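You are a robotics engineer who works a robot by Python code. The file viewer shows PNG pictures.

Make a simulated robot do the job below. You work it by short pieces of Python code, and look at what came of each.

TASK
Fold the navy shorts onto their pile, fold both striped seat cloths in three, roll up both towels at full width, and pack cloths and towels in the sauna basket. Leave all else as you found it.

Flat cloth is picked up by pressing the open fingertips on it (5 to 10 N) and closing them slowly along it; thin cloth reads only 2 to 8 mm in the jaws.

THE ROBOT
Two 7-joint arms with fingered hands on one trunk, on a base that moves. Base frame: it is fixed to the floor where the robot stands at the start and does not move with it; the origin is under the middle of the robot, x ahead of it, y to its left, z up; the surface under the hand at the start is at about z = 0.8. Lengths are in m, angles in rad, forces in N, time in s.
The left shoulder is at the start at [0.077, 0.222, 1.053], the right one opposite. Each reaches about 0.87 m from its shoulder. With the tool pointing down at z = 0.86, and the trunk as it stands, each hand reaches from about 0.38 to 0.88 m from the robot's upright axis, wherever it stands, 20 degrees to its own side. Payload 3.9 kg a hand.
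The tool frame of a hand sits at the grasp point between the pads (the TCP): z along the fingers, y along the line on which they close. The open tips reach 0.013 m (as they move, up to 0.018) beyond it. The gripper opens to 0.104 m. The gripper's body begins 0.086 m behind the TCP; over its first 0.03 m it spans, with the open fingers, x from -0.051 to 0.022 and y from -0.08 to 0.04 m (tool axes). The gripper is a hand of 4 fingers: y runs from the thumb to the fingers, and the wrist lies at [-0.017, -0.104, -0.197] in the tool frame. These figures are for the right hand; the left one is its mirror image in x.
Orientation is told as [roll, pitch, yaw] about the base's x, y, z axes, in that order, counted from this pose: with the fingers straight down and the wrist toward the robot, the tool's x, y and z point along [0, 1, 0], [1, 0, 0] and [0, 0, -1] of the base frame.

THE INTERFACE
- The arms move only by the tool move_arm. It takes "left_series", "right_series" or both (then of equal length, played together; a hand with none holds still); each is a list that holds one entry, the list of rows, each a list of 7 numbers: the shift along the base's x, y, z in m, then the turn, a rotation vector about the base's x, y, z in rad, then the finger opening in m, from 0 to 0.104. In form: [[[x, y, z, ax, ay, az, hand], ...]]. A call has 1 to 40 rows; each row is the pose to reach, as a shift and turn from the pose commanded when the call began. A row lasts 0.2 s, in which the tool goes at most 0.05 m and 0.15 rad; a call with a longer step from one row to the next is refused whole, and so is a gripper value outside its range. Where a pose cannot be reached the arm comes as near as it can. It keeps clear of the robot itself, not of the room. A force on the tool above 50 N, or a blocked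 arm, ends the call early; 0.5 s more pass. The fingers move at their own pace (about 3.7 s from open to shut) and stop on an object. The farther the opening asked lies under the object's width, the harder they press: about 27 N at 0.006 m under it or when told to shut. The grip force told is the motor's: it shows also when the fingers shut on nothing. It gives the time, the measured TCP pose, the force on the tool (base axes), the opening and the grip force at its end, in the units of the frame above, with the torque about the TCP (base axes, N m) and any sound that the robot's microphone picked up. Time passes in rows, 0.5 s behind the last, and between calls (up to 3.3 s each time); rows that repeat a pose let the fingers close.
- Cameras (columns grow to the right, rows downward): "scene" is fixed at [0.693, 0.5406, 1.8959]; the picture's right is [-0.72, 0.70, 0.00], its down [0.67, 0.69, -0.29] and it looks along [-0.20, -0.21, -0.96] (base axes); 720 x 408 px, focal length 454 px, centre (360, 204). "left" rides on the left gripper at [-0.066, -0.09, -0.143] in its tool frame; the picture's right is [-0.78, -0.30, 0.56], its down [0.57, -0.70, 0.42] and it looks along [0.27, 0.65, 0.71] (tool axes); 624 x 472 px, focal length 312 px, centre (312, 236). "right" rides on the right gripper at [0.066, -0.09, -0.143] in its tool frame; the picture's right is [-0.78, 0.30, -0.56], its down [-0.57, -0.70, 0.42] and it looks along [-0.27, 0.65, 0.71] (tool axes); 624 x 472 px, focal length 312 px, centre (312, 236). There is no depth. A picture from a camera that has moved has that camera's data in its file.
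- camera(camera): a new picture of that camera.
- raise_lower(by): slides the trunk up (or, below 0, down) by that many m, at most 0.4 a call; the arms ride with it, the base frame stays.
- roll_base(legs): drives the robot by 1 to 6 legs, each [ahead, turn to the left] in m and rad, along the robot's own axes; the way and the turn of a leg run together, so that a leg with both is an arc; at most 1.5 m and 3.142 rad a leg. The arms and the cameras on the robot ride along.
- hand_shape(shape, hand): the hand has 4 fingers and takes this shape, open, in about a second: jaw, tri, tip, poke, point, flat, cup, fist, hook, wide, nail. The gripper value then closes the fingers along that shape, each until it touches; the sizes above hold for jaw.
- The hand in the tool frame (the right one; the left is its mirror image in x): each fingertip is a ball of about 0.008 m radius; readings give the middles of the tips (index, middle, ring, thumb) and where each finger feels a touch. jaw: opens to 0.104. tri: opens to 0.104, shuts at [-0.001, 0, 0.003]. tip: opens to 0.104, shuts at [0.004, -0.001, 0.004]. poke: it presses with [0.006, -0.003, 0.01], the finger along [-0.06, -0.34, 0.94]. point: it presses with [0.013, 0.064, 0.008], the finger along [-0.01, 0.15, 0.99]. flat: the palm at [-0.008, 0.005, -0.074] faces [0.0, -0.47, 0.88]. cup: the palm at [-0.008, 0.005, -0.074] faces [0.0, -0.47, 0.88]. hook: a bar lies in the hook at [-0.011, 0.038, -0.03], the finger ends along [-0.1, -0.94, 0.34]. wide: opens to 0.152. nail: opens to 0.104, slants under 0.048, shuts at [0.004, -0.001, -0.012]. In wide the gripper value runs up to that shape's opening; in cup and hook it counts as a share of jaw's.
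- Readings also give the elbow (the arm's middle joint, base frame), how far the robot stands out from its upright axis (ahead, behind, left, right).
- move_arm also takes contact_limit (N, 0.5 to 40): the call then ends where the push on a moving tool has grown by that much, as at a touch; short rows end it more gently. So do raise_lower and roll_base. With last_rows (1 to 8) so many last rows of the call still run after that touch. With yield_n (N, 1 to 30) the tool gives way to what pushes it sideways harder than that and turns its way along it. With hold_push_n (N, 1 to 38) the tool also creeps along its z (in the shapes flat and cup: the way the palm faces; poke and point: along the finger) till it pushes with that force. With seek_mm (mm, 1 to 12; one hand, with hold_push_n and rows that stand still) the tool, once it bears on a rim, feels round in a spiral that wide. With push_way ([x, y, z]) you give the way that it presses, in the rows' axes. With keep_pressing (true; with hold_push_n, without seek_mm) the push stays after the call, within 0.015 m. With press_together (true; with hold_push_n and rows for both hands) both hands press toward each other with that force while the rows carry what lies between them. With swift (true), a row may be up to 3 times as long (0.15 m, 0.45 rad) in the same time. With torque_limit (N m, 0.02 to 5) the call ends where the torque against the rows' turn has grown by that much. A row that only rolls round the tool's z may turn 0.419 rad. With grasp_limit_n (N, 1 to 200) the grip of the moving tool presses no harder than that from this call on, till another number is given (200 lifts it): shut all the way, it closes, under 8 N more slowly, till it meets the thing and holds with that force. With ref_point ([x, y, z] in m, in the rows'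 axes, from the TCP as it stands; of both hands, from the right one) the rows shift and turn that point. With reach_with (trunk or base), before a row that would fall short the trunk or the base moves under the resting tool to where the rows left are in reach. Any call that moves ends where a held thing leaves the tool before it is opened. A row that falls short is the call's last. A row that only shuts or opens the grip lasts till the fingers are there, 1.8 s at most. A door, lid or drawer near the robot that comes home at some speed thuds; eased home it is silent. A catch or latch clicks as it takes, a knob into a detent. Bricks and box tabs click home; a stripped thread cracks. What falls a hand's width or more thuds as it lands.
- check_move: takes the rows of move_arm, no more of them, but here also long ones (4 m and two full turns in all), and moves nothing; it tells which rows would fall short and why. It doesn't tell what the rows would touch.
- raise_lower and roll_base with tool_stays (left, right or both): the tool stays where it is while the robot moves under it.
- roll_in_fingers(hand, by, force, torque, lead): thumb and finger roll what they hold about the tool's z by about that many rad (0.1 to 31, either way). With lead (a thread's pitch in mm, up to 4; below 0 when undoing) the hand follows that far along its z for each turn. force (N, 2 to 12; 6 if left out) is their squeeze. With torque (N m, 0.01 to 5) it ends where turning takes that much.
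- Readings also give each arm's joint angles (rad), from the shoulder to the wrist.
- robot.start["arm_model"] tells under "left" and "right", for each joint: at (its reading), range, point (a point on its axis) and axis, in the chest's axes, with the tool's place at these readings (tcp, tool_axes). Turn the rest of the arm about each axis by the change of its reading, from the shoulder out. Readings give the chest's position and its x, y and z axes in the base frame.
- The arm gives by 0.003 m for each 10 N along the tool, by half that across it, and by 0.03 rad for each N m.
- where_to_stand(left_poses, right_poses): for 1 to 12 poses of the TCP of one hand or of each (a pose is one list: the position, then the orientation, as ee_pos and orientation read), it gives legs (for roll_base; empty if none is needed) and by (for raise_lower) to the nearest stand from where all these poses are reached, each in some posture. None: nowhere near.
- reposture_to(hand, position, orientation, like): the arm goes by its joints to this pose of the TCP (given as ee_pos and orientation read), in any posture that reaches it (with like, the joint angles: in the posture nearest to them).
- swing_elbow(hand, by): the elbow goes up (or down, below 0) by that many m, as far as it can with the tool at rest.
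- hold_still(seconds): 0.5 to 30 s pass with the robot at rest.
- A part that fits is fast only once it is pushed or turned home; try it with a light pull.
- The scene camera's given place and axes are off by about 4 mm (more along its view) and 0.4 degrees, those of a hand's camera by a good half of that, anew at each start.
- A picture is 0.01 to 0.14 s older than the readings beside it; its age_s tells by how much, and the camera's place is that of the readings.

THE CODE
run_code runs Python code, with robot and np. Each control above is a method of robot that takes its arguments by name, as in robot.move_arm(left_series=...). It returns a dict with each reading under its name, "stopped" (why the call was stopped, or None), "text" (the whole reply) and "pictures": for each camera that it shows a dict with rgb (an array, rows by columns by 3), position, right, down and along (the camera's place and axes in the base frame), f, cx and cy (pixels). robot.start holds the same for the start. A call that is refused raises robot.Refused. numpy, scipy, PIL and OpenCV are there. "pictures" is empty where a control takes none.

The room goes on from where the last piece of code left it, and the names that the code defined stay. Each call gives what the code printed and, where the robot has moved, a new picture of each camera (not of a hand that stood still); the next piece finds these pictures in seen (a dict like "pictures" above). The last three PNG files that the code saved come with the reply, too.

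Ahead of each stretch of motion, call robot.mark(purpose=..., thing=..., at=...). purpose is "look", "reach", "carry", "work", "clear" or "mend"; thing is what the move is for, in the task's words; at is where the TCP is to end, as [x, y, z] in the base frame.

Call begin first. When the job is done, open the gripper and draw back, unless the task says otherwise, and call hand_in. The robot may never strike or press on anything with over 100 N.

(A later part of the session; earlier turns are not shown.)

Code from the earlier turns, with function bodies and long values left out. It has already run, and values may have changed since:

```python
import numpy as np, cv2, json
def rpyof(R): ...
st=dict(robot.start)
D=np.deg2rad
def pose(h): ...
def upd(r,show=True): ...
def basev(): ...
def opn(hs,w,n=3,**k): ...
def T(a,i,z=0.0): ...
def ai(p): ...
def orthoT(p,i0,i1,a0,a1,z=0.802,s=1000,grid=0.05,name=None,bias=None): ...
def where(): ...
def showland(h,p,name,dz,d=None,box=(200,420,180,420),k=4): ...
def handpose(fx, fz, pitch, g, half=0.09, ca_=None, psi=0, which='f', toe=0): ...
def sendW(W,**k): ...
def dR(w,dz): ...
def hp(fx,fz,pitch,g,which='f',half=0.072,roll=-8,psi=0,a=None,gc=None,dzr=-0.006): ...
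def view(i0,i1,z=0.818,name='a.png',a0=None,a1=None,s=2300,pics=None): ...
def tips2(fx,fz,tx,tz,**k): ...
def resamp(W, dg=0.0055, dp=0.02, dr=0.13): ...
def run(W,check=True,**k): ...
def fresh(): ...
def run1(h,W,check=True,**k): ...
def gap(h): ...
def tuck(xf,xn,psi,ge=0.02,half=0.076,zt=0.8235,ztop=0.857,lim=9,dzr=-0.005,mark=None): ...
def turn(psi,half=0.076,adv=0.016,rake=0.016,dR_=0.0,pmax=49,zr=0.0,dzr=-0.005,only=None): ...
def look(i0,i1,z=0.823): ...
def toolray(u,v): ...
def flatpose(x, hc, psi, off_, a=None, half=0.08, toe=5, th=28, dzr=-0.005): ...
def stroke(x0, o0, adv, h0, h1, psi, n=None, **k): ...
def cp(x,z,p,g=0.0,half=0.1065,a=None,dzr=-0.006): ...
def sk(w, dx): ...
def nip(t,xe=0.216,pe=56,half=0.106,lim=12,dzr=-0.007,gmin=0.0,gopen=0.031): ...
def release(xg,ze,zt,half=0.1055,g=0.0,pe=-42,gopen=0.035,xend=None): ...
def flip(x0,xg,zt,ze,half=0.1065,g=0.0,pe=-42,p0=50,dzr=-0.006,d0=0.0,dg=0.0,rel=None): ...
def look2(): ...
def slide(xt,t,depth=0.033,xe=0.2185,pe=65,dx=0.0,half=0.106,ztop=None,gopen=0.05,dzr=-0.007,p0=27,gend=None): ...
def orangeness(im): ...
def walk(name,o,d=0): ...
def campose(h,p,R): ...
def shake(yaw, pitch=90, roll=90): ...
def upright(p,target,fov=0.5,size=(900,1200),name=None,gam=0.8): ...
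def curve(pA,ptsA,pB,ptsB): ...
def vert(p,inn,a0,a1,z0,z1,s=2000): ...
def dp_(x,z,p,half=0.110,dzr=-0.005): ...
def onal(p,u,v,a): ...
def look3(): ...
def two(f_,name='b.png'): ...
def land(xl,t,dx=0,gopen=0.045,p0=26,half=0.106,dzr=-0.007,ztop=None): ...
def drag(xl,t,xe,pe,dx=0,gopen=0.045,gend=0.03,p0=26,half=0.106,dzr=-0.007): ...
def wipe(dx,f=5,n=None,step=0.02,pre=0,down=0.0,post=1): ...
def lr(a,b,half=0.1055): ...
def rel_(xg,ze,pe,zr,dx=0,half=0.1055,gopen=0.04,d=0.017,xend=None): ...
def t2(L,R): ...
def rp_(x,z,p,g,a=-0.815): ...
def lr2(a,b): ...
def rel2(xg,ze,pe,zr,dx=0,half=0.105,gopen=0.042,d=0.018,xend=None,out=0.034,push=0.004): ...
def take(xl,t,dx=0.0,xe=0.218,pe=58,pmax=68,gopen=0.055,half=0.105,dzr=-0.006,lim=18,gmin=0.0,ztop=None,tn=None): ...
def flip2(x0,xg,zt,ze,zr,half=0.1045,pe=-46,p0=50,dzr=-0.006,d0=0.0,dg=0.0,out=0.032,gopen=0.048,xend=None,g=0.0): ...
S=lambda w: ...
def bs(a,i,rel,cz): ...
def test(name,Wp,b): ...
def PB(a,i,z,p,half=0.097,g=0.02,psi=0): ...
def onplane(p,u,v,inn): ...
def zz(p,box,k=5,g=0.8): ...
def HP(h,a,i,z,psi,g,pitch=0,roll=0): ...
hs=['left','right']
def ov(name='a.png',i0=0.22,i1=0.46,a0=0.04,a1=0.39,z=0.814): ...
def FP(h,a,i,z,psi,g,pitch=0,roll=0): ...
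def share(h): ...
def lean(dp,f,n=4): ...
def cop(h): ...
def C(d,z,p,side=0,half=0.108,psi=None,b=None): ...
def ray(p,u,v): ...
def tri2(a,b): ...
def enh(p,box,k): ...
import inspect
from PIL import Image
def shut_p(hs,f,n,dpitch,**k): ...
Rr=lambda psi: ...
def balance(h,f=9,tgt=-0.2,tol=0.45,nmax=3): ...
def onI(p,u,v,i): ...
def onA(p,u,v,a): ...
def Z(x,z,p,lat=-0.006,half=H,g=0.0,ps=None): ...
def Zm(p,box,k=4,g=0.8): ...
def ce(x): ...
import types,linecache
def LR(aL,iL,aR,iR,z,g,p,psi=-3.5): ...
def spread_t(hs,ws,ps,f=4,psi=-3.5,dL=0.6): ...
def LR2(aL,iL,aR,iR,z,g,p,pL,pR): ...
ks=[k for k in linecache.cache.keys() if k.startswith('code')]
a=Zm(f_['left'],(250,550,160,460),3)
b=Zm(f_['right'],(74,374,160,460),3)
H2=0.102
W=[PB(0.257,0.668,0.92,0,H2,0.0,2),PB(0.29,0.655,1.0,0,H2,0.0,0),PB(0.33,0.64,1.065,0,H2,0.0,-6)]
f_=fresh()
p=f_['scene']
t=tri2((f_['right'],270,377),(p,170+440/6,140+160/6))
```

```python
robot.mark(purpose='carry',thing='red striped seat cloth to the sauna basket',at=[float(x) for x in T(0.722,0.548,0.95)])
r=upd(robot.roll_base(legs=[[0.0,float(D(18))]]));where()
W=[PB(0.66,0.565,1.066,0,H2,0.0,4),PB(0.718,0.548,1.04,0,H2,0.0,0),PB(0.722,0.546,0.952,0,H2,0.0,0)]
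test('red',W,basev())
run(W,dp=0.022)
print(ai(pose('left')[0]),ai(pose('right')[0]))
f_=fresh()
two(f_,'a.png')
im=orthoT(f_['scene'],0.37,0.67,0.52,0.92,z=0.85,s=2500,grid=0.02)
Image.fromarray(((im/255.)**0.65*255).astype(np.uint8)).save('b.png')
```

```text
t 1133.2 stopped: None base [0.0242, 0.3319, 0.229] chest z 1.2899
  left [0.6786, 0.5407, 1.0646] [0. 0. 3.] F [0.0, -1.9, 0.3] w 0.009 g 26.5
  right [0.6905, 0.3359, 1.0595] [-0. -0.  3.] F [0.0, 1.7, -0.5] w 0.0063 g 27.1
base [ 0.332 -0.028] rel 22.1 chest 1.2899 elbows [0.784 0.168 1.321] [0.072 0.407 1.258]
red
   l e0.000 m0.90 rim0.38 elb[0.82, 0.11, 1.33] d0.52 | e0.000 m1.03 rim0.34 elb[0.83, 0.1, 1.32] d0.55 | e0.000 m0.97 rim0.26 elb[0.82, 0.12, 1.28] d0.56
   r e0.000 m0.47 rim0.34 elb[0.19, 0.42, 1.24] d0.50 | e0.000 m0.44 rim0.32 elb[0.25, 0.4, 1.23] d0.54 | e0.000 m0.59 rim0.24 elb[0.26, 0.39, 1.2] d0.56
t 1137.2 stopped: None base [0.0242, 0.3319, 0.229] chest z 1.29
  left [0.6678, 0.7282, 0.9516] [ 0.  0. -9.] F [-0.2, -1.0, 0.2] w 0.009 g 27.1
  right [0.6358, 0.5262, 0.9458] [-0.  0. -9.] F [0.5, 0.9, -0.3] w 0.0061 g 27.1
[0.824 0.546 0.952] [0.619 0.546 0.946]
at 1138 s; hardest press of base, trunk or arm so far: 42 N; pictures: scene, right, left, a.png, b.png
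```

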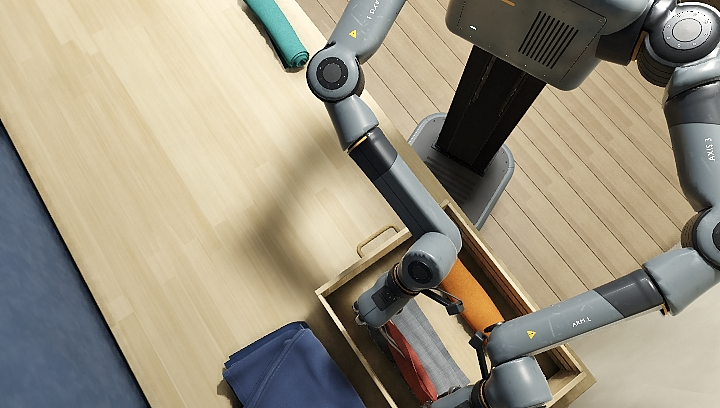

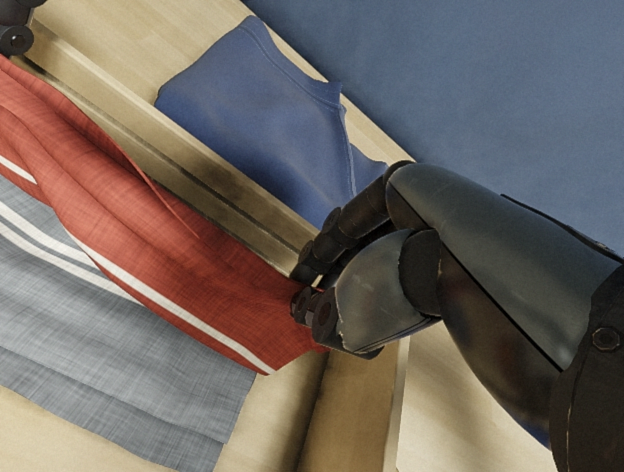

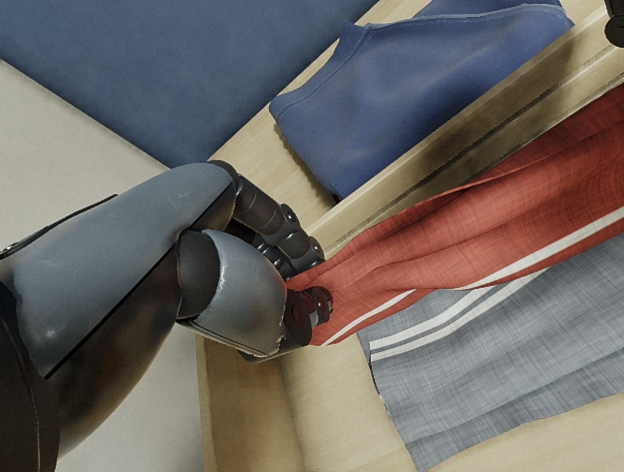

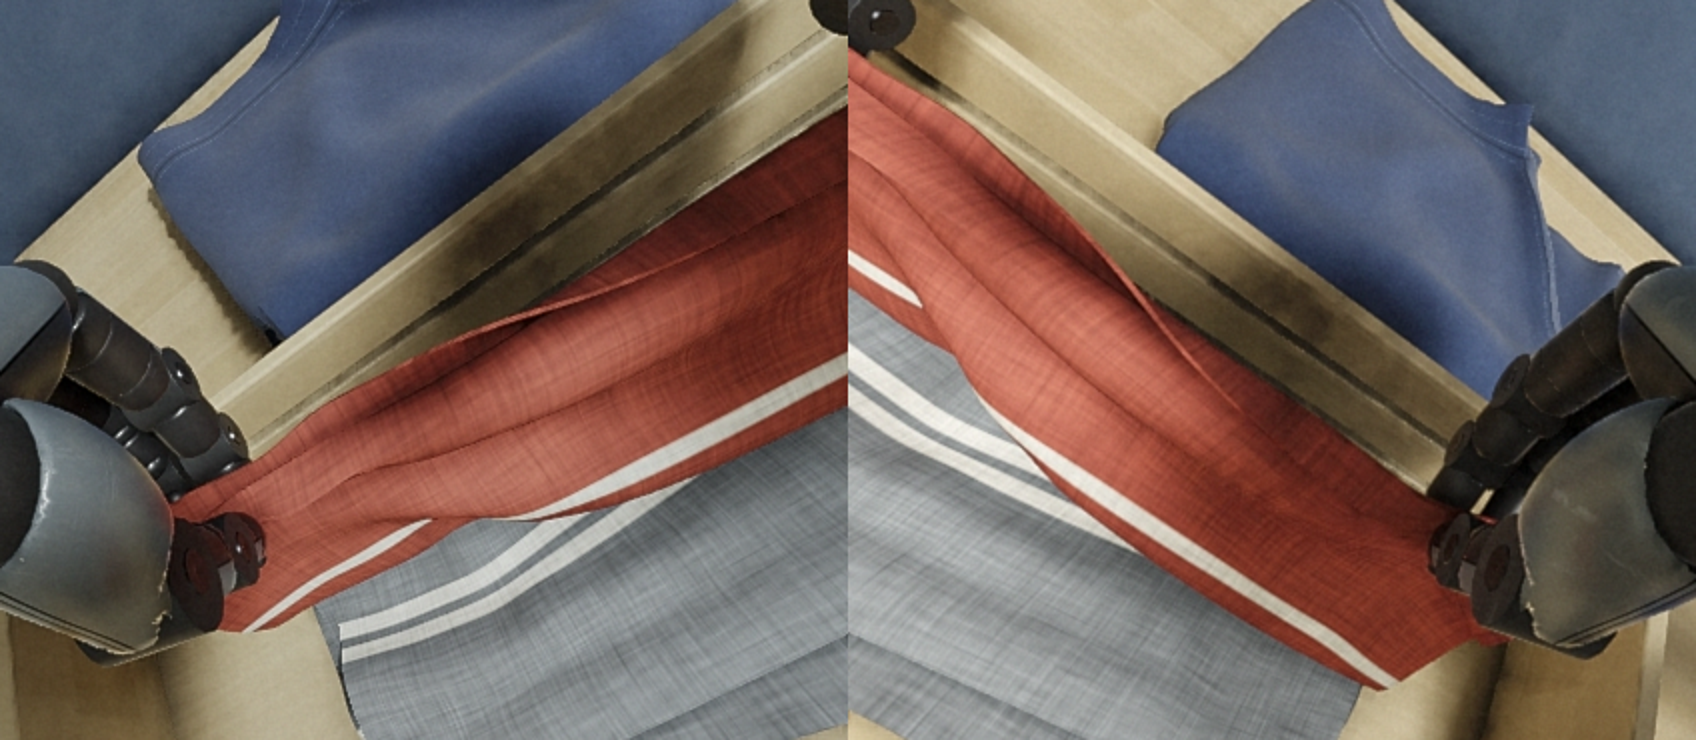

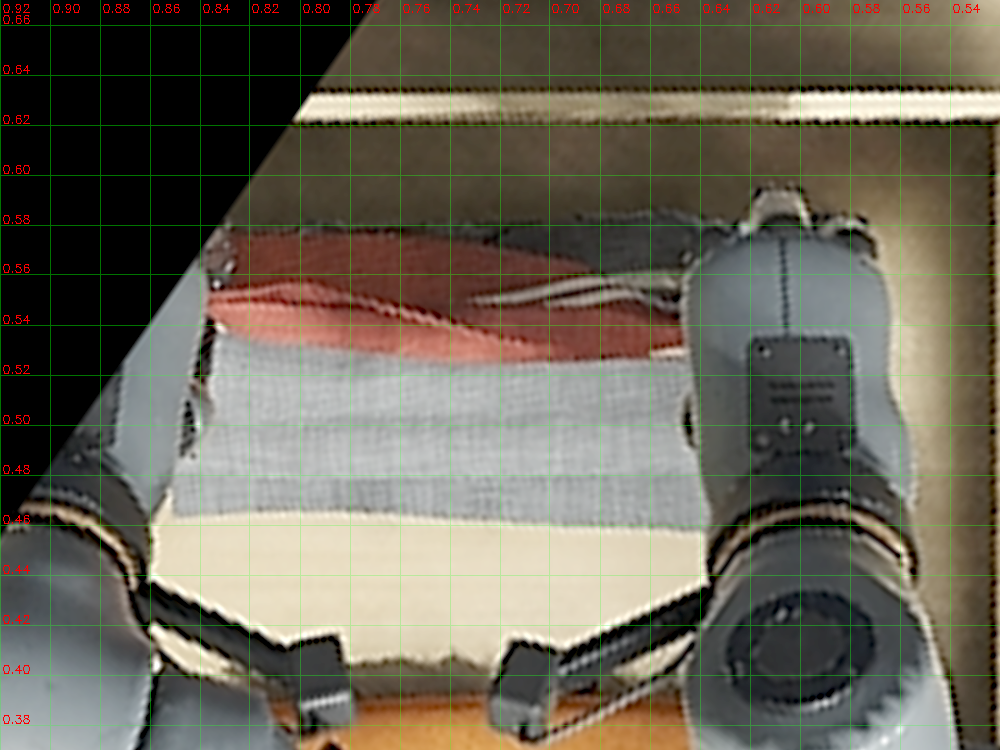

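```python
robot.mark(purpose='carry',thing='red striped seat cloth (lay on the grey one)',at=[float(x) for x in T(0.722,0.478,0.85)])
W=[PB(0.722,0.556,0.936,0,H2,0.0,5),PB(0.722,0.538,0.918,4,H2,0.0,3),PB(0.722,0.508,0.888,10,H2,0.0,1),PB(0.722,0.486,0.858,16,H2,0.0,0)]
test('red',W[-1:]+[PB(0.722,0.475,0.84,20,H2,0.0,0)],basev())
run(W,dp=0.009)
print(ai(pose('left')[0]),ai(pose('right')[0]))
f_=fresh()
two(f_,'a.png')
im=orthoT(f_['scene'],0.37,0.67,0.52,0.92,z=0.835,s=2500,grid=0.02)
Image.fromarray(((im/255.)**0.65*255).astype(np.uint8)).save('b.png')
```

```text
red
   l e0.000 m1.09 rim0.12 elb[0.82, 0.01, 1.16] d0.53 | e0.000 m1.14 rim0.08 elb[0.8, -0.01, 1.13] d0.54
   r e0.000 m0.54 rim0.12 elb[0.28, 0.35, 1.14] d0.56 | e0.000 m0.48 rim0.08 elb[0.29, 0.34, 1.13] d0.57
t 1141.8 stopped: None base [0.0242, 0.3319, 0.229] chest z 1.2898
  left [0.6091, 0.7384, 0.8587] [  0. -16.  -9.] F [-0.2, -0.9, -0.2] w 0.009 g 27.0
  right [0.5768, 0.5375, 0.8522] [  1. -16.  -9.] F [0.6, 1.0, -0.5] w 0.0061 g 27.0
[0.825 0.487 0.859] [0.621 0.486 0.852]
at 1143 s; hardest press of base, trunk or arm so far: 42 N; pictures: scene, right, left, a.png, b.png
```

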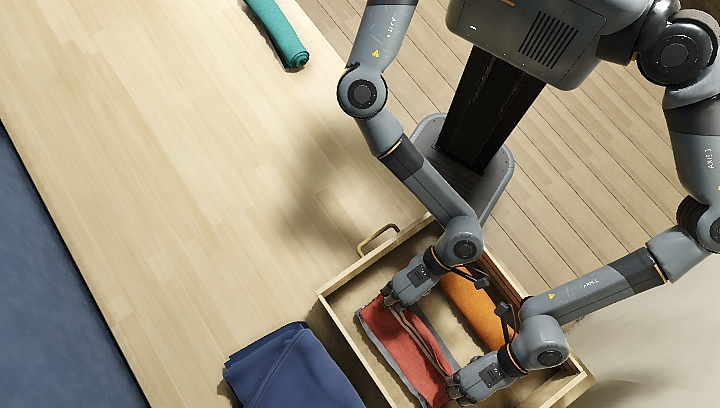

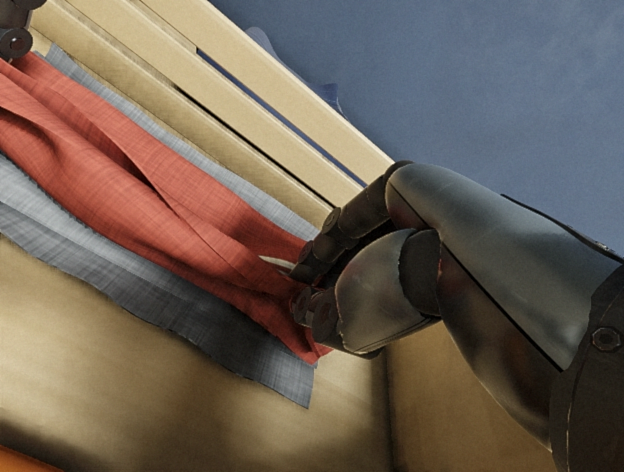

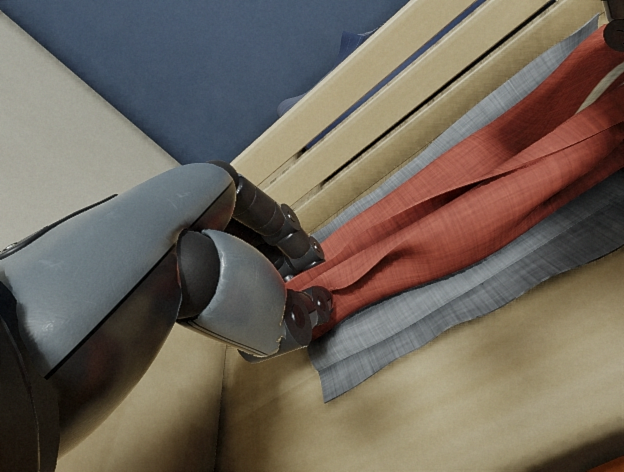

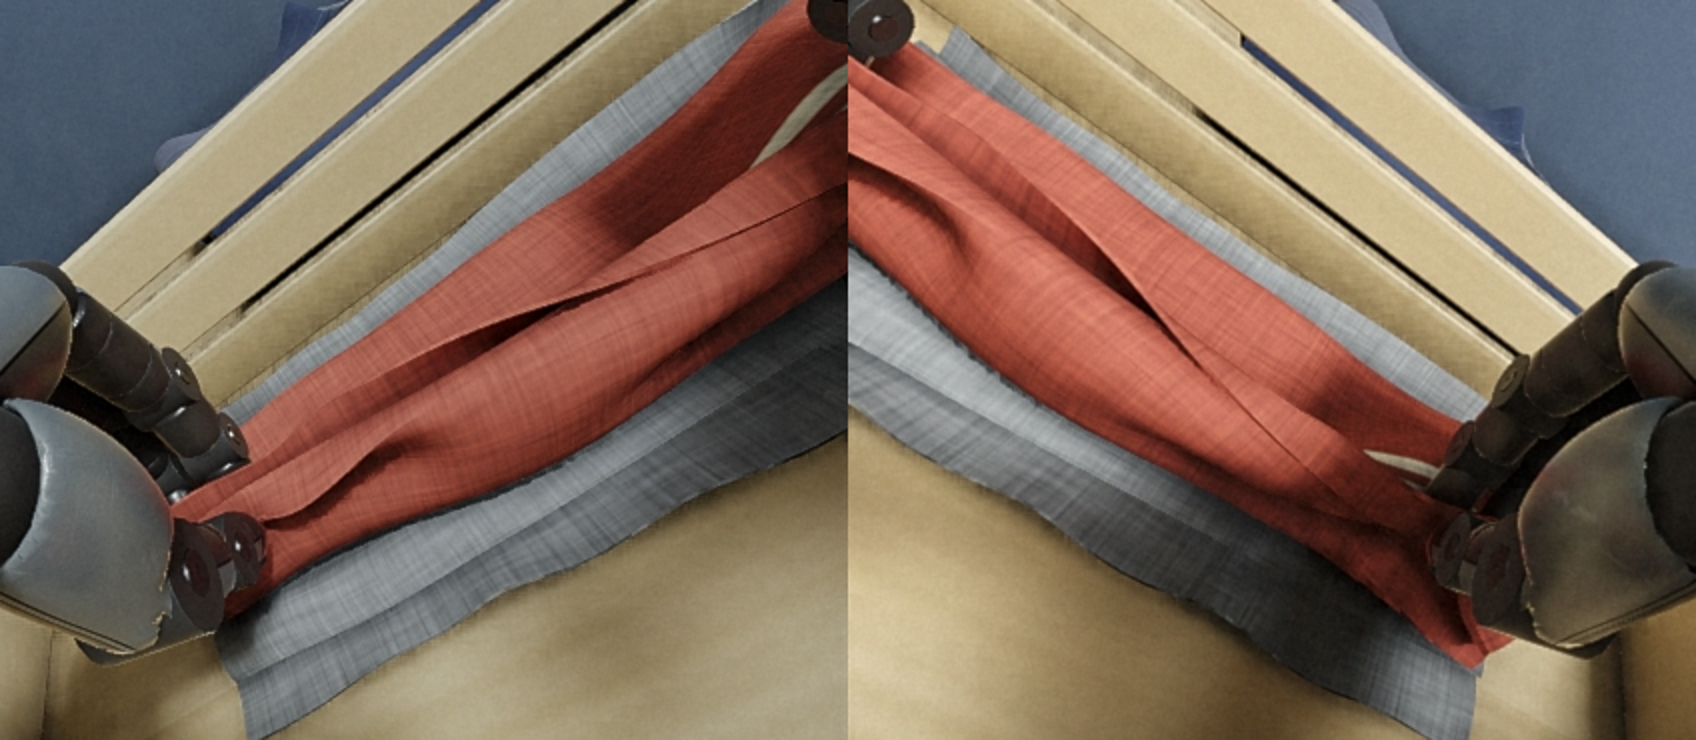

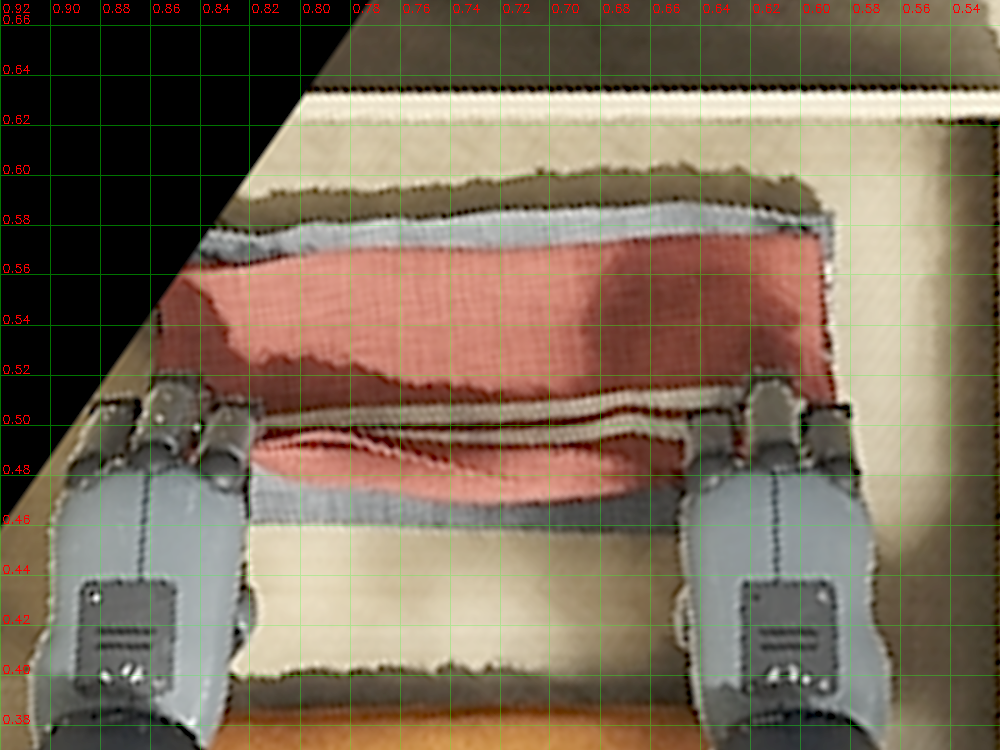

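```python
for p_ in(12,8,4):test('p%d'%p_,[PB(0.722,0.468,0.846,p_,H2,0.0,0),PB(0.722,0.445,0.846,p_-4,H2,0.03,0)],basev())
```

```text
p12
   l e0.000 m1.06 rim0.12 elb[0.83, 0.01, 1.18] d0.53 | e0.000 m0.98 rim0.12 elb[0.84, 0.01, 1.2] d0.52
   r e0.000 m0.53 rim0.11 elb[0.28, 0.34, 1.13] d0.56 | e0.000 m0.52 rim0.11 elb[0.27, 0.34, 1.13] d0.55
p8
   l e0.000 m1.05 rim0.13 elb[0.84, 0.03, 1.2] d0.53 | e0.000 m0.97 rim0.13 elb[0.84, 0.03, 1.22] d0.52
   r e0.000 m0.55 rim0.12 elb[0.27, 0.35, 1.14] d0.56 | e0.000 m0.55 rim0.13 elb[0.27, 0.35, 1.13] d0.55
p4
   l e0.000 m1.03 rim0.14 elb[0.84, 0.05, 1.22] d0.54 | e0.000 m0.95 rim0.15 elb[0.84, 0.05, 1.24] d0.53
   r e0.000 m0.57 rim0.14 elb[0.27, 0.35, 1.14] d0.56 | e0.000 m0.57 rim0.14 elb[0.27, 0.35, 1.14] d0.55
at 1143 s; hardest press of base, trunk or arm so far: 42 N; pictures: none, as the robot has not moved
```

```python
run([PB(0.722,0.474,0.851,11,H2,0.0,0),PB(0.722,0.466,0.846,7,H2,0.0,0.5)],dp=0.006)
robot.mark(purpose='clear',thing='red striped seat cloth',at=[float(x) for x in T(0.722,0.462,0.85)])
opn(hs,0.03)
f_=fresh()
two(f_,'a.png')
im=orthoT(f_['scene'],0.37,0.67,0.52,0.92,z=0.835,s=2500,grid=0.02)
Image.fromarray(((im/255.)**0.65*255).astype(np.uint8)).save('b.png')
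print([st[h+'_gripper_width'] for h in hs],[st[h+'_grip_force'] for h in hs])
```

```text
t 1145.0 stopped: None base [0.0242, 0.3319, 0.229] chest z 1.2891
  left [0.5879, 0.7409, 0.8461] [-0. -7. -9.] F [0.1, -0.9, 0.0] w 0.0088 g 27.2
  right [0.5574, 0.5396, 0.8404] [-0. -7. -8.] F [0.7, 0.6, -0.1] w 0.0061 g 27.2
[0.0294, 0.0292] [0.1, 0.1]
at 1146 s; hardest press of base, trunk or arm so far: 42 N; pictures: scene, right, left, a.png, b.png
```

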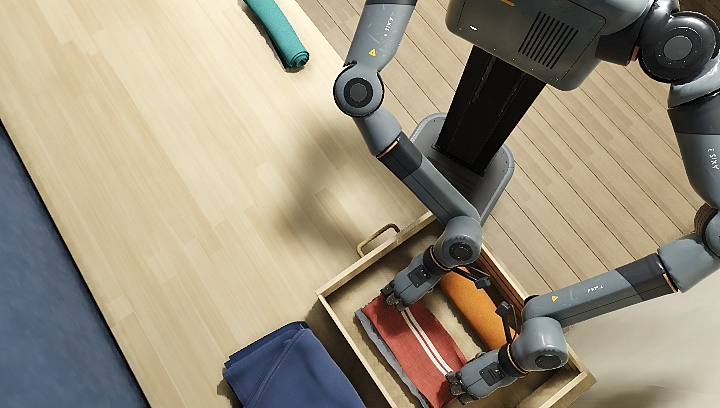

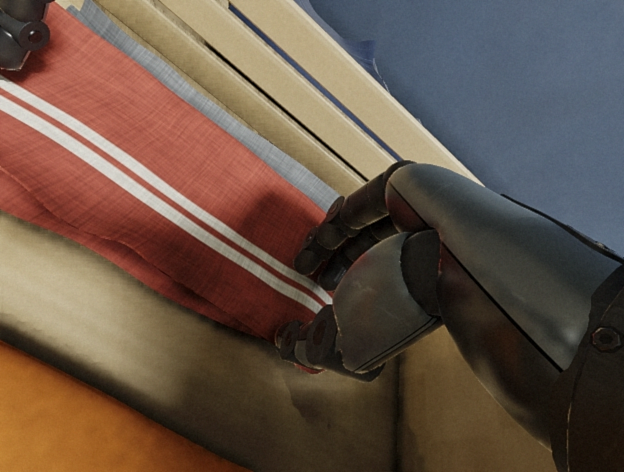

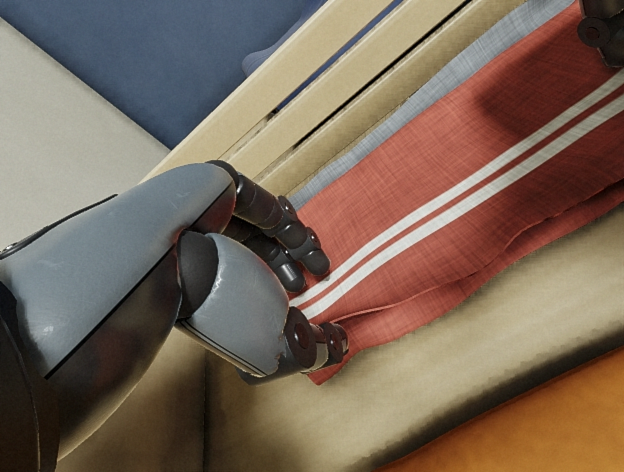

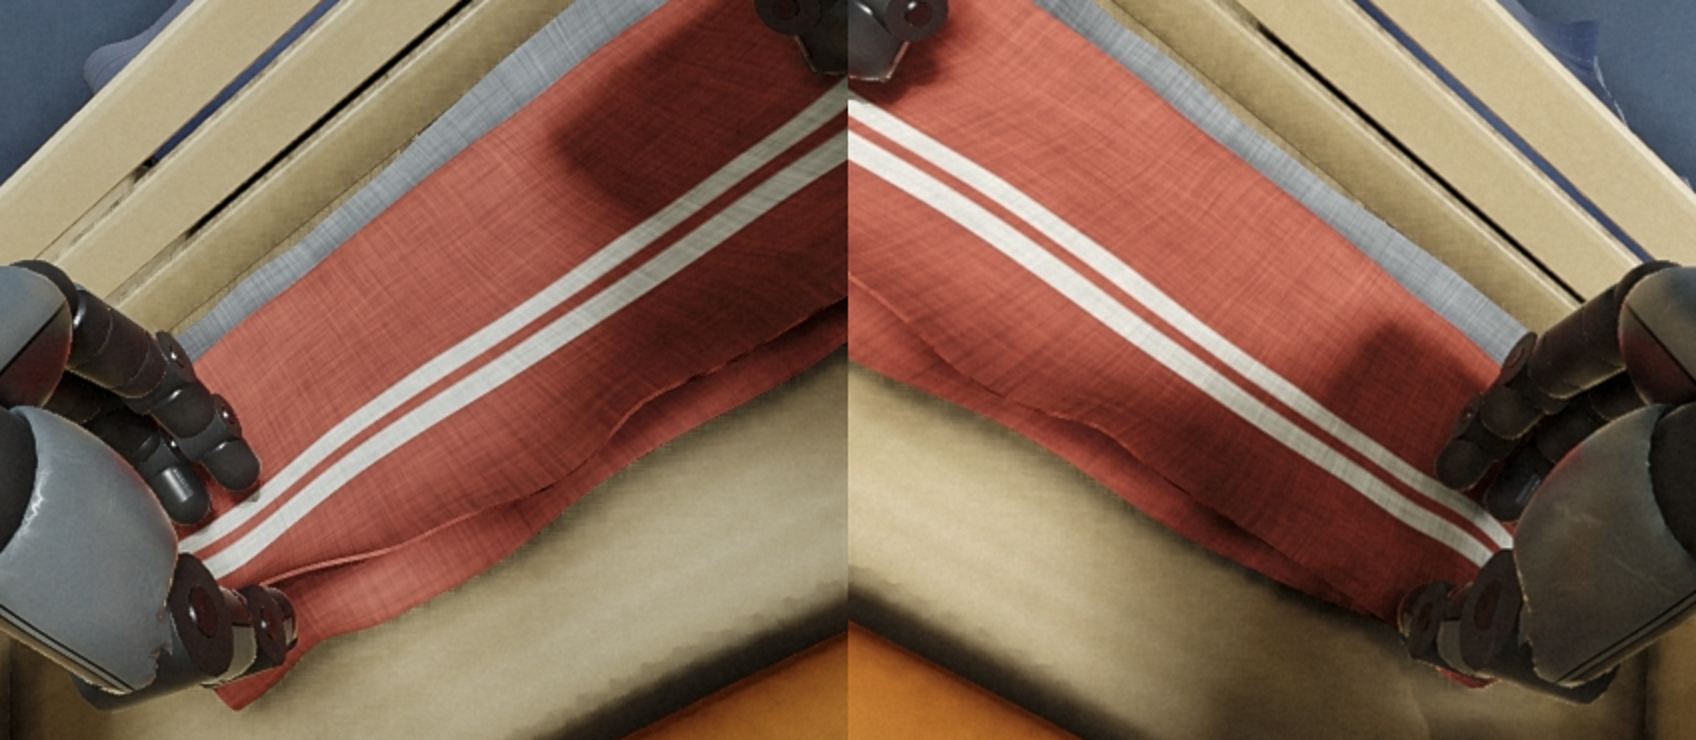

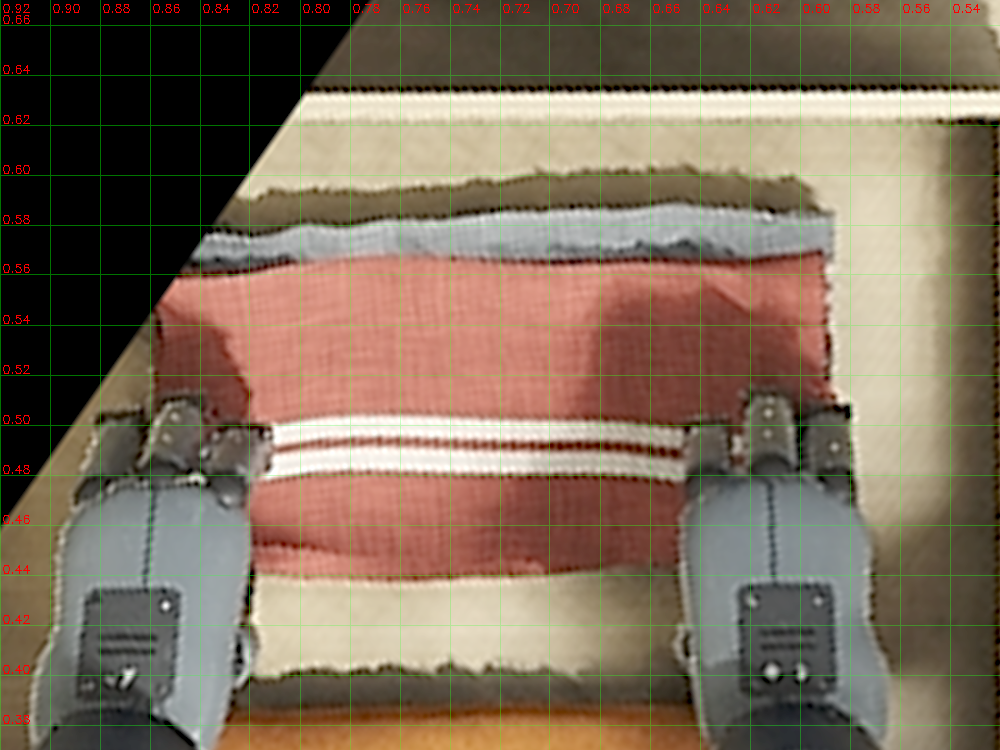

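```python
robot.mark(purpose='clear',thing='red striped seat cloth',at=[float(x) for x in T(0.68,0.49,1.0)])
run([PB(0.722,0.464,0.875,5,H2,0.036,0.5),PB(0.71,0.475,0.95,2,0.10,0.05,3),PB(0.68,0.485,1.0,0,0.097,0.06,10)],dp=0.028,dg=0.008)
f_=fresh()
ov('c.png',0.36,0.63,0.55,0.89,z=0.826)
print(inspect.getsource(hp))
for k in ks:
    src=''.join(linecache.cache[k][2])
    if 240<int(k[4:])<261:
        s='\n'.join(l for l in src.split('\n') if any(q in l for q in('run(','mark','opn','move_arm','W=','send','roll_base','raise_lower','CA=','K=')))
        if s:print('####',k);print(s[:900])
```

```text
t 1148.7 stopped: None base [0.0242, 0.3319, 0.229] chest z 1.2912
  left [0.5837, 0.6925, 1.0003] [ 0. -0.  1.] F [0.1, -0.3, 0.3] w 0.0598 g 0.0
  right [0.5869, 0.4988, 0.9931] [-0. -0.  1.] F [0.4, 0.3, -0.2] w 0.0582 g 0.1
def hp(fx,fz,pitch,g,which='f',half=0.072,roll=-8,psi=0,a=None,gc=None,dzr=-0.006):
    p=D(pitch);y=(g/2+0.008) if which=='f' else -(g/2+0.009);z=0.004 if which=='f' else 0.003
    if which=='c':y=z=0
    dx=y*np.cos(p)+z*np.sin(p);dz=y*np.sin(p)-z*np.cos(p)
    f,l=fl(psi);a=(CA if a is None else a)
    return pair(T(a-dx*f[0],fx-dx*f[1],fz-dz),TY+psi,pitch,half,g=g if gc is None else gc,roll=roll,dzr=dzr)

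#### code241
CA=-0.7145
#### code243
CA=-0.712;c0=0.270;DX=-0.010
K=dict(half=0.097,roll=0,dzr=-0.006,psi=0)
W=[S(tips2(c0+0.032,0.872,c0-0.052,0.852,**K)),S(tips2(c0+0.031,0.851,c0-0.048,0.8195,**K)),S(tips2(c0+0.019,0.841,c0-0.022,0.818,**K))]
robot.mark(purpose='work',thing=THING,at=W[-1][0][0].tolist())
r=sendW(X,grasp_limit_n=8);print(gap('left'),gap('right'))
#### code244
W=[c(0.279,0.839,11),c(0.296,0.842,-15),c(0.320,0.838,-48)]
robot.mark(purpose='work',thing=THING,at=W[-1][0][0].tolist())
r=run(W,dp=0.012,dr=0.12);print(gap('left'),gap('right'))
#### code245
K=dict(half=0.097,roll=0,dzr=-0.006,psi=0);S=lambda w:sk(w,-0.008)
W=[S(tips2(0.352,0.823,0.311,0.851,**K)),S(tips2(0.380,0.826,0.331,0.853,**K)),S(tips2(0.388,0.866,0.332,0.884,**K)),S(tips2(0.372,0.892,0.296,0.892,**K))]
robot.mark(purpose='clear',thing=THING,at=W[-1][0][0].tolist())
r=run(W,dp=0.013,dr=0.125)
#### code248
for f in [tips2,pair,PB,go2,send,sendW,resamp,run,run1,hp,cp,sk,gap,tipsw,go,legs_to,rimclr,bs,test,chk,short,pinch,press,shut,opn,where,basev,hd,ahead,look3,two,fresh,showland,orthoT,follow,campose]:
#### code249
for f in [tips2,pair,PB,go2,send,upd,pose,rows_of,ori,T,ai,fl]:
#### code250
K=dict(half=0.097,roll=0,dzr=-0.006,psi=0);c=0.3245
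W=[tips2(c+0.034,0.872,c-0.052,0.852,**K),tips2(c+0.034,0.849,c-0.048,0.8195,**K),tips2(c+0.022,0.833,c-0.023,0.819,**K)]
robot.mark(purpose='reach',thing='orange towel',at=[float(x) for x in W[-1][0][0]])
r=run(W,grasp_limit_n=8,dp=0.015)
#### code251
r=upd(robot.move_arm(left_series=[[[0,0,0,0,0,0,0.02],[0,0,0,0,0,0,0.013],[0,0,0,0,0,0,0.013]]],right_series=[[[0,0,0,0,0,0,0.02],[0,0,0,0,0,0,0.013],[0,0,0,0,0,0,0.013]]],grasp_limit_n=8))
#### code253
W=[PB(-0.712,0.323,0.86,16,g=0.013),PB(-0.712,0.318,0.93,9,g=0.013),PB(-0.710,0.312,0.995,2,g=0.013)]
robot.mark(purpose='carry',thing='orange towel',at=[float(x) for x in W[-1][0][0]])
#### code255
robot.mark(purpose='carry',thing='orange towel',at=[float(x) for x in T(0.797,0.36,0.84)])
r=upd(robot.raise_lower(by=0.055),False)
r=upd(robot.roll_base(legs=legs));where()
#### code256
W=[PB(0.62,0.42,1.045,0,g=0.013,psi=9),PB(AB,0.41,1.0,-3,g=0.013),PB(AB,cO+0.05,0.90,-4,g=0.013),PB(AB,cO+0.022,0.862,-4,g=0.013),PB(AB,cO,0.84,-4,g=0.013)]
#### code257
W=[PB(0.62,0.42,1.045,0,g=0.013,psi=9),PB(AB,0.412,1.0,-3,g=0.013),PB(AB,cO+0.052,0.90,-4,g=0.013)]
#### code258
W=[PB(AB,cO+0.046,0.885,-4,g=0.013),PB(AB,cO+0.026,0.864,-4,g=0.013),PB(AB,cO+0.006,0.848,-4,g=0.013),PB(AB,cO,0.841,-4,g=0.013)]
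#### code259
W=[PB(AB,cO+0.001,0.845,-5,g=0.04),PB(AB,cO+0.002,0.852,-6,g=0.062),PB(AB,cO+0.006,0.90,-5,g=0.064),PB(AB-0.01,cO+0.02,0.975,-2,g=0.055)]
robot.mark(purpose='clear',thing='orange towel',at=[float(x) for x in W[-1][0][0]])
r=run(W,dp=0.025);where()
at 1149 s; hardest press of base, trunk or arm so far: 42 N; pictures: scene, right, left, c.png
```

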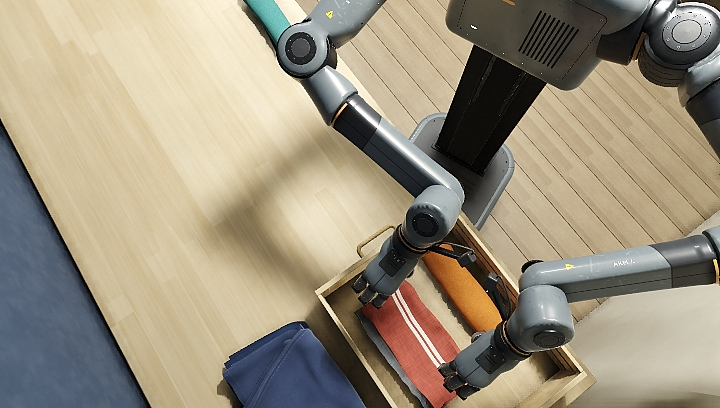

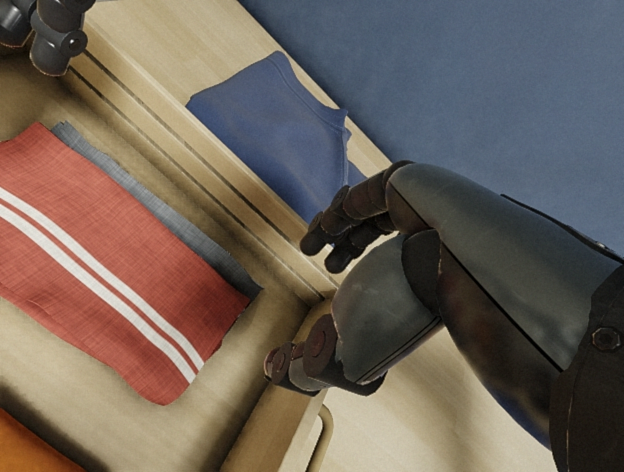

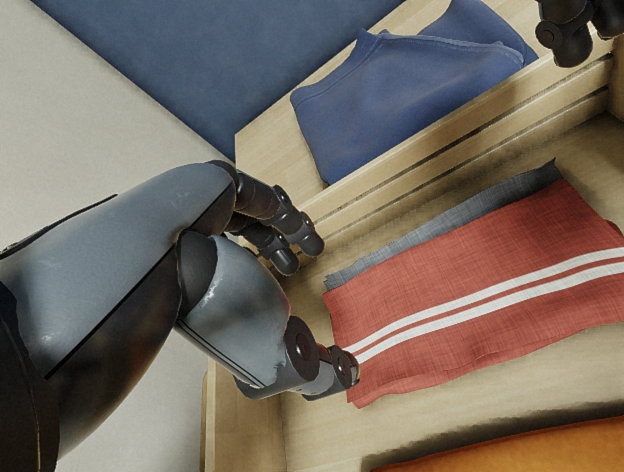

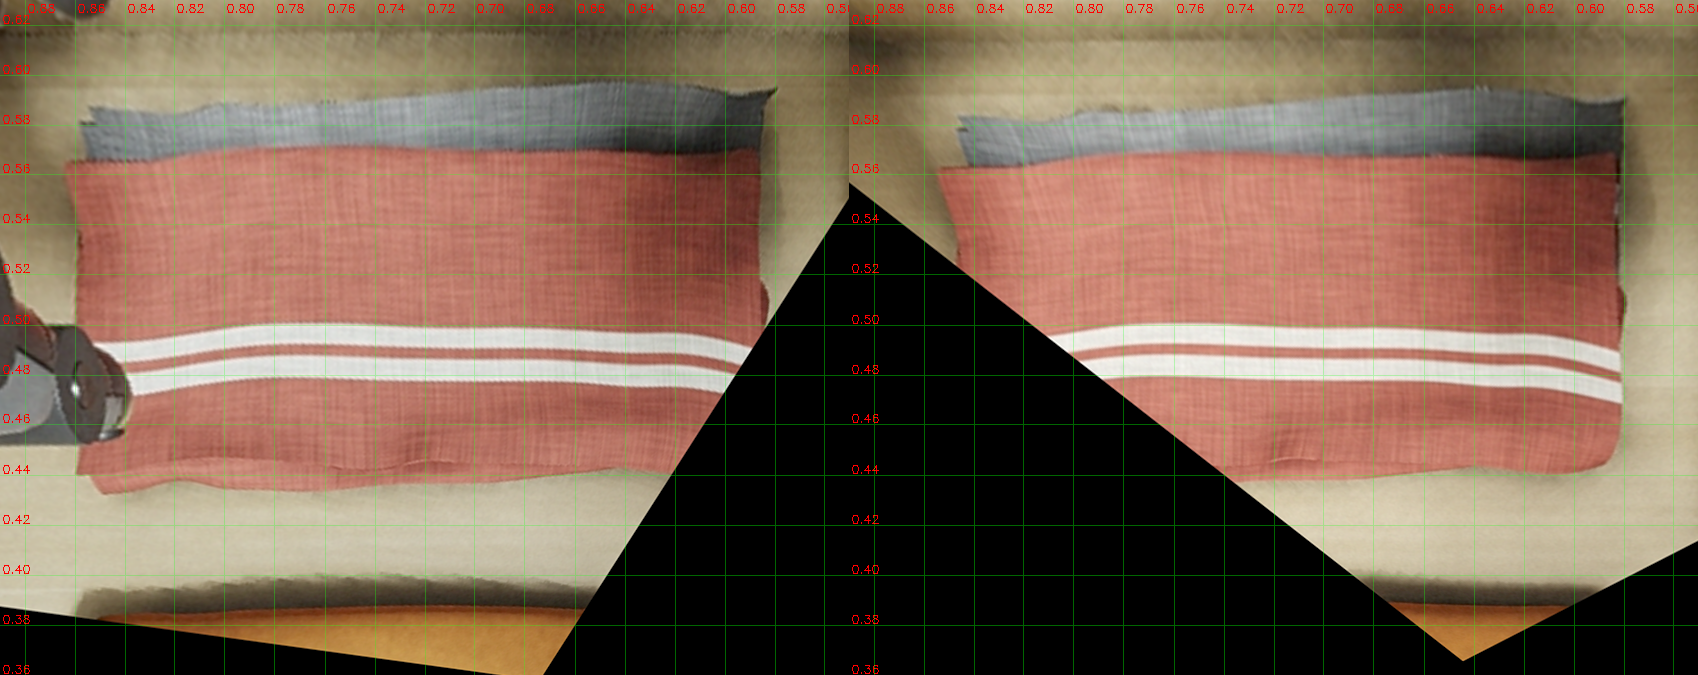

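```python
CA=-0.187;c=0.317;K=dict(half=0.097,roll=0,dzr=-0.006,psi=-2)
Wg=[PB(CA,c-0.005,0.93,10,0.097,0.07,-2),tips2(c+0.034,0.872,c-0.052,0.852,**K),tips2(c+0.034,0.849,c-0.048,0.8195,**K),tips2(c+0.022,0.833,c-0.023,0.819,**K),PB(CA,c,1.04,2,0.097,0.013,-8)]
for w in Wg:print(ai(w[0][0]),np.rad2deg(rpyof(w[0][1])).round(0),round(w[0][2],3))
for a,i,rel,cz in[(0.332,-0.028,-35,1.29),(0.332,-0.028,-45,1.29),(0.332,-0.028,-35,1.2),(0.332,-0.028,-45,1.2),(0.25,-0.10,-35,1.25),(0.15,-0.12,-25,1.25),(0.2,-0.15,-30,1.25)]:
    test(str((a,i,rel,cz)),Wg,bs(a,i,rel,cz))
```

```text
[-0.09   0.316  0.93 ] [ -0. -10. -11.] 0.07
[-0.089  0.311  0.866] [ -0. -13. -11.] 0.071
[-0.089  0.313  0.838] [  0. -20. -11.] 0.07
[-0.089  0.319  0.83 ] [ -0. -17. -11.] 0.03
[-0.091  0.331  1.04 ] [  0.  -2. -17.] 0.013
(0.332, -0.028, -35, 1.29)
   l e0.000 m0.21 rim0.36 elb[0.25, 0.32, 1.17] d0.56 | e0.000 m0.24 rim0.35 elb[0.24, 0.28, 1.14] d0.59 | e0.000 m0.12 rim0.35 elb[0.24, 0.25, 1.13] d0.61 | e0.000 m0.13 rim0.34 elb[0.24, 0.25, 1.13] d0.61 | e0.000 m0.14 rim0.38 elb[0.26, 0.36, 1.21] d0.53
   r e0.000 m0.58 rim0.82 elb[-0.19, -0.09, 1.31] d0.51 | e0.000 m0.92 rim0.81 elb[-0.18, -0.1, 1.24] d0.54 | e0.000 m1.13 rim0.80 elb[-0.17, -0.11, 1.2] d0.55 | e0.000 m1.07 rim0.79 elb[-0.17, -0.09, 1.2] d0.56 | e0.000 m0.55 rim0.85 elb[-0.18, -0.1, 1.39] d0.48
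(0.332, -0.028, -45, 1.29)
   l e0.000 m0.12 rim0.37 elb[0.23, 0.36, 1.16] d0.53 | e0.000 m0.22 rim0.36 elb[0.22, 0.33, 1.14] d0.56 | e0.000 m0.24 rim0.36 elb[0.22, 0.3, 1.13] d0.58 | e0.000 m0.29 rim0.36 elb[0.22, 0.3, 1.13] d0.58 | e0.000 m0.07 rim0.39 elb[0.24, 0.4, 1.21] d0.49
   r e0.000 m0.32 rim0.82 elb[-0.17, -0.06, 1.33] d0.54 | e0.000 m0.53 rim0.80 elb[-0.17, -0.07, 1.26] d0.57 | e0.000 m0.65 rim0.79 elb[-0.16, -0.08, 1.22] d0.58 | e0.000 m0.59 rim0.79 elb[-0.16, -0.06, 1.22] d0.59 | e0.000 m0.49 rim0.85 elb[-0.16, -0.09, 1.4] d0.51
(0.332, -0.028, -35, 1.2)
   l e0.000 m0.08 rim0.34 elb[0.24, 0.34, 1.13] d0.54 | e0.000 m0.16 rim0.33 elb[0.24, 0.32, 1.1] d0.56 | e0.000 m0.18 rim0.32 elb[0.23, 0.3, 1.09] d0.57 | e0.000 m0.22 rim0.32 elb[0.24, 0.31, 1.09] d0.57 | e0.000 m0.06 rim0.37 elb[0.25, 0.38, 1.18] d0.52
   r e0.000 m0.70 rim0.82 elb[-0.18, -0.12, 1.25] d0.48 | e0.000 m0.77 rim0.81 elb[-0.19, -0.12, 1.23] d0.50 | e0.000 m0.82 rim0.80 elb[-0.19, -0.12, 1.2] d0.51 | e0.000 m0.84 rim0.80 elb[-0.19, -0.1, 1.2] d0.51 | e0.000 m0.64 rim0.84 elb[-0.17, -0.14, 1.3] d0.47
(0.332, -0.028, -45, 1.2)
   l e0.000 m0.07 rim0.38 elb[0.21, 0.38, 1.16] d0.50 | e0.000 m0.13 rim0.37 elb[0.2, 0.36, 1.13] d0.52 | e0.000 m0.12 rim0.37 elb[0.2, 0.34, 1.12] d0.54 | e0.000 m0.17 rim0.37 elb[0.2, 0.35, 1.12] d0.54 | e0.000 m0.08 rim0.40 elb[0.24, 0.41, 1.22] d0.48
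   r e0.000 m0.86 rim0.82 elb[-0.18, -0.13, 1.23] d0.52 | e0.000 m0.92 rim0.80 elb[-0.18, -0.13, 1.2] d0.53 | e0.000 m0.98 rim0.80 elb[-0.17, -0.14, 1.15] d0.54 | e0.000 m1.01 rim0.79 elb[-0.17, -0.13, 1.15] d0.54 | e0.000 m0.81 rim0.84 elb[-0.17, -0.13, 1.29] d0.50
(0.25, -0.1, -35, 1.25)
   l e0.000 m0.14 rim0.35 elb[0.24, 0.33, 1.15] d0.48 | e0.000 m0.22 rim0.34 elb[0.24, 0.31, 1.12] d0.50 | e0.000 m0.22 rim0.34 elb[0.23, 0.3, 1.11] d0.52 | e0.000 m0.27 rim0.34 elb[0.23, 0.3, 1.11] d0.53 | e0.000 m0.13 rim0.37 elb[0.26, 0.36, 1.2] d0.45
   r e0.000 m0.74 rim0.83 elb[-0.27, -0.15, 1.25] d0.48 | e0.000 m0.88 rim0.81 elb[-0.26, -0.16, 1.18] d0.50 | e0.000 m0.99 rim0.81 elb[-0.24, -0.17, 1.12] d0.51 | e0.000 m1.03 rim0.81 elb[-0.24, -0.16, 1.13] d0.52 | e0.000 m0.60 rim0.85 elb[-0.26, -0.15, 1.33] d0.46
(0.15, -0.12, -25, 1.25)
   l e0.000 m0.17 rim0.34 elb[0.25, 0.31, 1.14] d0.43 | e0.000 m0.24 rim0.33 elb[0.25, 0.3, 1.12] d0.46 | e0.000 m0.23 rim0.33 elb[0.23, 0.28, 1.1] d0.48 | e0.000 m0.28 rim0.33 elb[0.24, 0.29, 1.1] d0.48 | e0.000 m0.17 rim0.36 elb[0.27, 0.33, 1.2] d0.41
   r e0.000 m0.47 rim0.83 elb[-0.38, -0.14, 1.24] d0.40 | e0.000 m0.64 rim0.81 elb[-0.37, -0.15, 1.18] d0.43 | e0.000 m0.78 rim0.81 elb[-0.34, -0.17, 1.12] d0.44 | e0.000 m0.81 rim0.81 elb[-0.35, -0.16, 1.13] d0.45 | e0.000 m0.29 rim0.85 elb[-0.37, -0.14, 1.31] d0.38
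(0.2, -0.15, -30, 1.25)
   l e0.000 m0.24 rim0.34 elb[0.26, 0.29, 1.15] d0.47 | e0.000 m0.31 rim0.33 elb[0.25, 0.28, 1.13] d0.49 | e0.000 m0.30 rim0.33 elb[0.24, 0.26, 1.11] d0.51 | e0.000 m0.35 rim0.33 elb[0.24, 0.26, 1.11] d0.51 | e0.000 m0.24 rim0.37 elb[0.28, 0.32, 1.21] d0.45
   r e0.000 m0.71 rim0.83 elb[-0.32, -0.15, 1.23] d0.47 | e0.000 m0.86 rim0.81 elb[-0.31, -0.16, 1.17] d0.49 | e0.000 m0.98 rim0.81 elb[-0.28, -0.18, 1.11] d0.50 | e0.000 m1.02 rim0.81 elb[-0.29, -0.17, 1.12] d0.51 | e0.000 m0.56 rim0.85 elb[-0.32, -0.15, 1.32] d0.45
at 1149 s; hardest press of base, trunk or arm so far: 42 N; pictures: none, as the robot has not moved
```

```python
import inspect
print(where())
print(Wg)
f_=fresh()
from PIL import Image
Image.fromarray(f_['scene']['rgb']).resize((1440,816),Image.LANCZOS).save('sc.png')
```

```text
base [ 0.332 -0.028] rel 22.1 chest 1.2912 elbows [0.853 0.037 1.307] [0.2   0.407 1.207]
None
[((array([ 0.29759247, -0.13821016,  0.93      ]), array([[ 1.90808995e-01,  9.66714061e-01,  1.70457772e-01],
       [ 9.81627183e-01, -1.87910178e-01, -3.31336343e-02],
       [-6.53954061e-18,  1.73648178e-01, -9.84807753e-01]]), 0.07), (array([ 0.26057553, -0.32864584,  0.924     ]), array([[ 1.90808995e-01,  9.66714061e-01,  1.70457772e-01],
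       [ 9.81627183e-01, -1.87910178e-01, -3.31336343e-02],
       [-6.53954061e-18,  1.73648178e-01, -9.84807753e-01]]), 0.07)), ((array([ 0.29348897, -0.1360278 ,  0.86600929]), array([[ 1.90808995e-01,  9.56112756e-01,  2.22351804e-01],
       [ 9.81627183e-01, -1.85849493e-01, -4.32208124e-02],
       [-6.94452912e-18,  2.26513495e-01, -9.74008027e-01]]), np.float64(0.07129496021857643)), (array([ 0.25647203, -0.32646347,  0.86000929]), array([[ 1.90808995e-01,  9.56112756e-01,  2.22351804e-01],
       [ 9.81627183e-01, -1.85849493e-01, -4.32208124e-02],
       [-6.94452912e-18,  2.26513495e-01, -9.74008027e-01]]), np.float64(0.07129496021857643))), ((array([ 0.29499673, -0.13632013,  0.8381831 ]), array([[ 1.90808995e-01,  9.23672436e-01,  3.32296791e-01],
       [ 9.81627183e-01, -1.79543734e-01, -6.45919530e-02],
       [-3.78319969e-18,  3.38516289e-01, -9.40960532e-01]]), np.float64(0.07014499411899683)), (array([ 0.25797978, -0.3267558 ,  0.8321831 ]), array([[ 1.90808995e-01,  9.23672436e-01,  3.32296791e-01],
       [ 9.81627183e-01, -1.79543734e-01, -6.45919530e-02],
       [-3.78319969e-18,  3.38516289e-01, -9.40960532e-01]]), np.float64(0.07014499411899683))), ((array([ 0.3014765 , -0.13800315,  0.82996796]), array([[ 1.90808995e-01,  9.37313368e-01,  2.91608603e-01],
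       [ 9.81627183e-01, -1.82195262e-01, -5.66829705e-02],
       [-3.74815632e-18,  2.97066553e-01, -9.54856776e-01]]), np.float64(0.030127486671792755)), (array([ 0.26445956, -0.32843883,  0.82396796]), array([[ 1.90808995e-01,  9.37313368e-01,  2.91608603e-01],
       [ 9.81627183e-01, -1.82195262e-01, -5.66829705e-02],
       [-3.74815632e-18,  2.97066553e-01, -9.54856776e-01]]), np.float64(0.030127486671792755))), ((array([ 0.31238406, -0.14144644,  1.04      ]), array([[ 2.92371705e-01,  9.55722201e-01,  3.33745547e-02],
       [ 9.56304756e-01, -2.92193600e-01, -1.02036253e-02],
       [-2.06348960e-18,  3.48994967e-02, -9.99390827e-01]]), 0.013), (array([ 0.25566394, -0.32696956,  1.034     ]), array([[ 2.92371705e-01,  9.55722201e-01,  3.33745547e-02],
       [ 9.56304756e-01, -2.92193600e-01, -1.02036253e-02],
       [-2.06348960e-18,  3.48994967e-02, -9.99390827e-01]]), 0.013))]
at 1149 s; hardest press of base, trunk or arm so far: 42 N; pictures: sc.png
```

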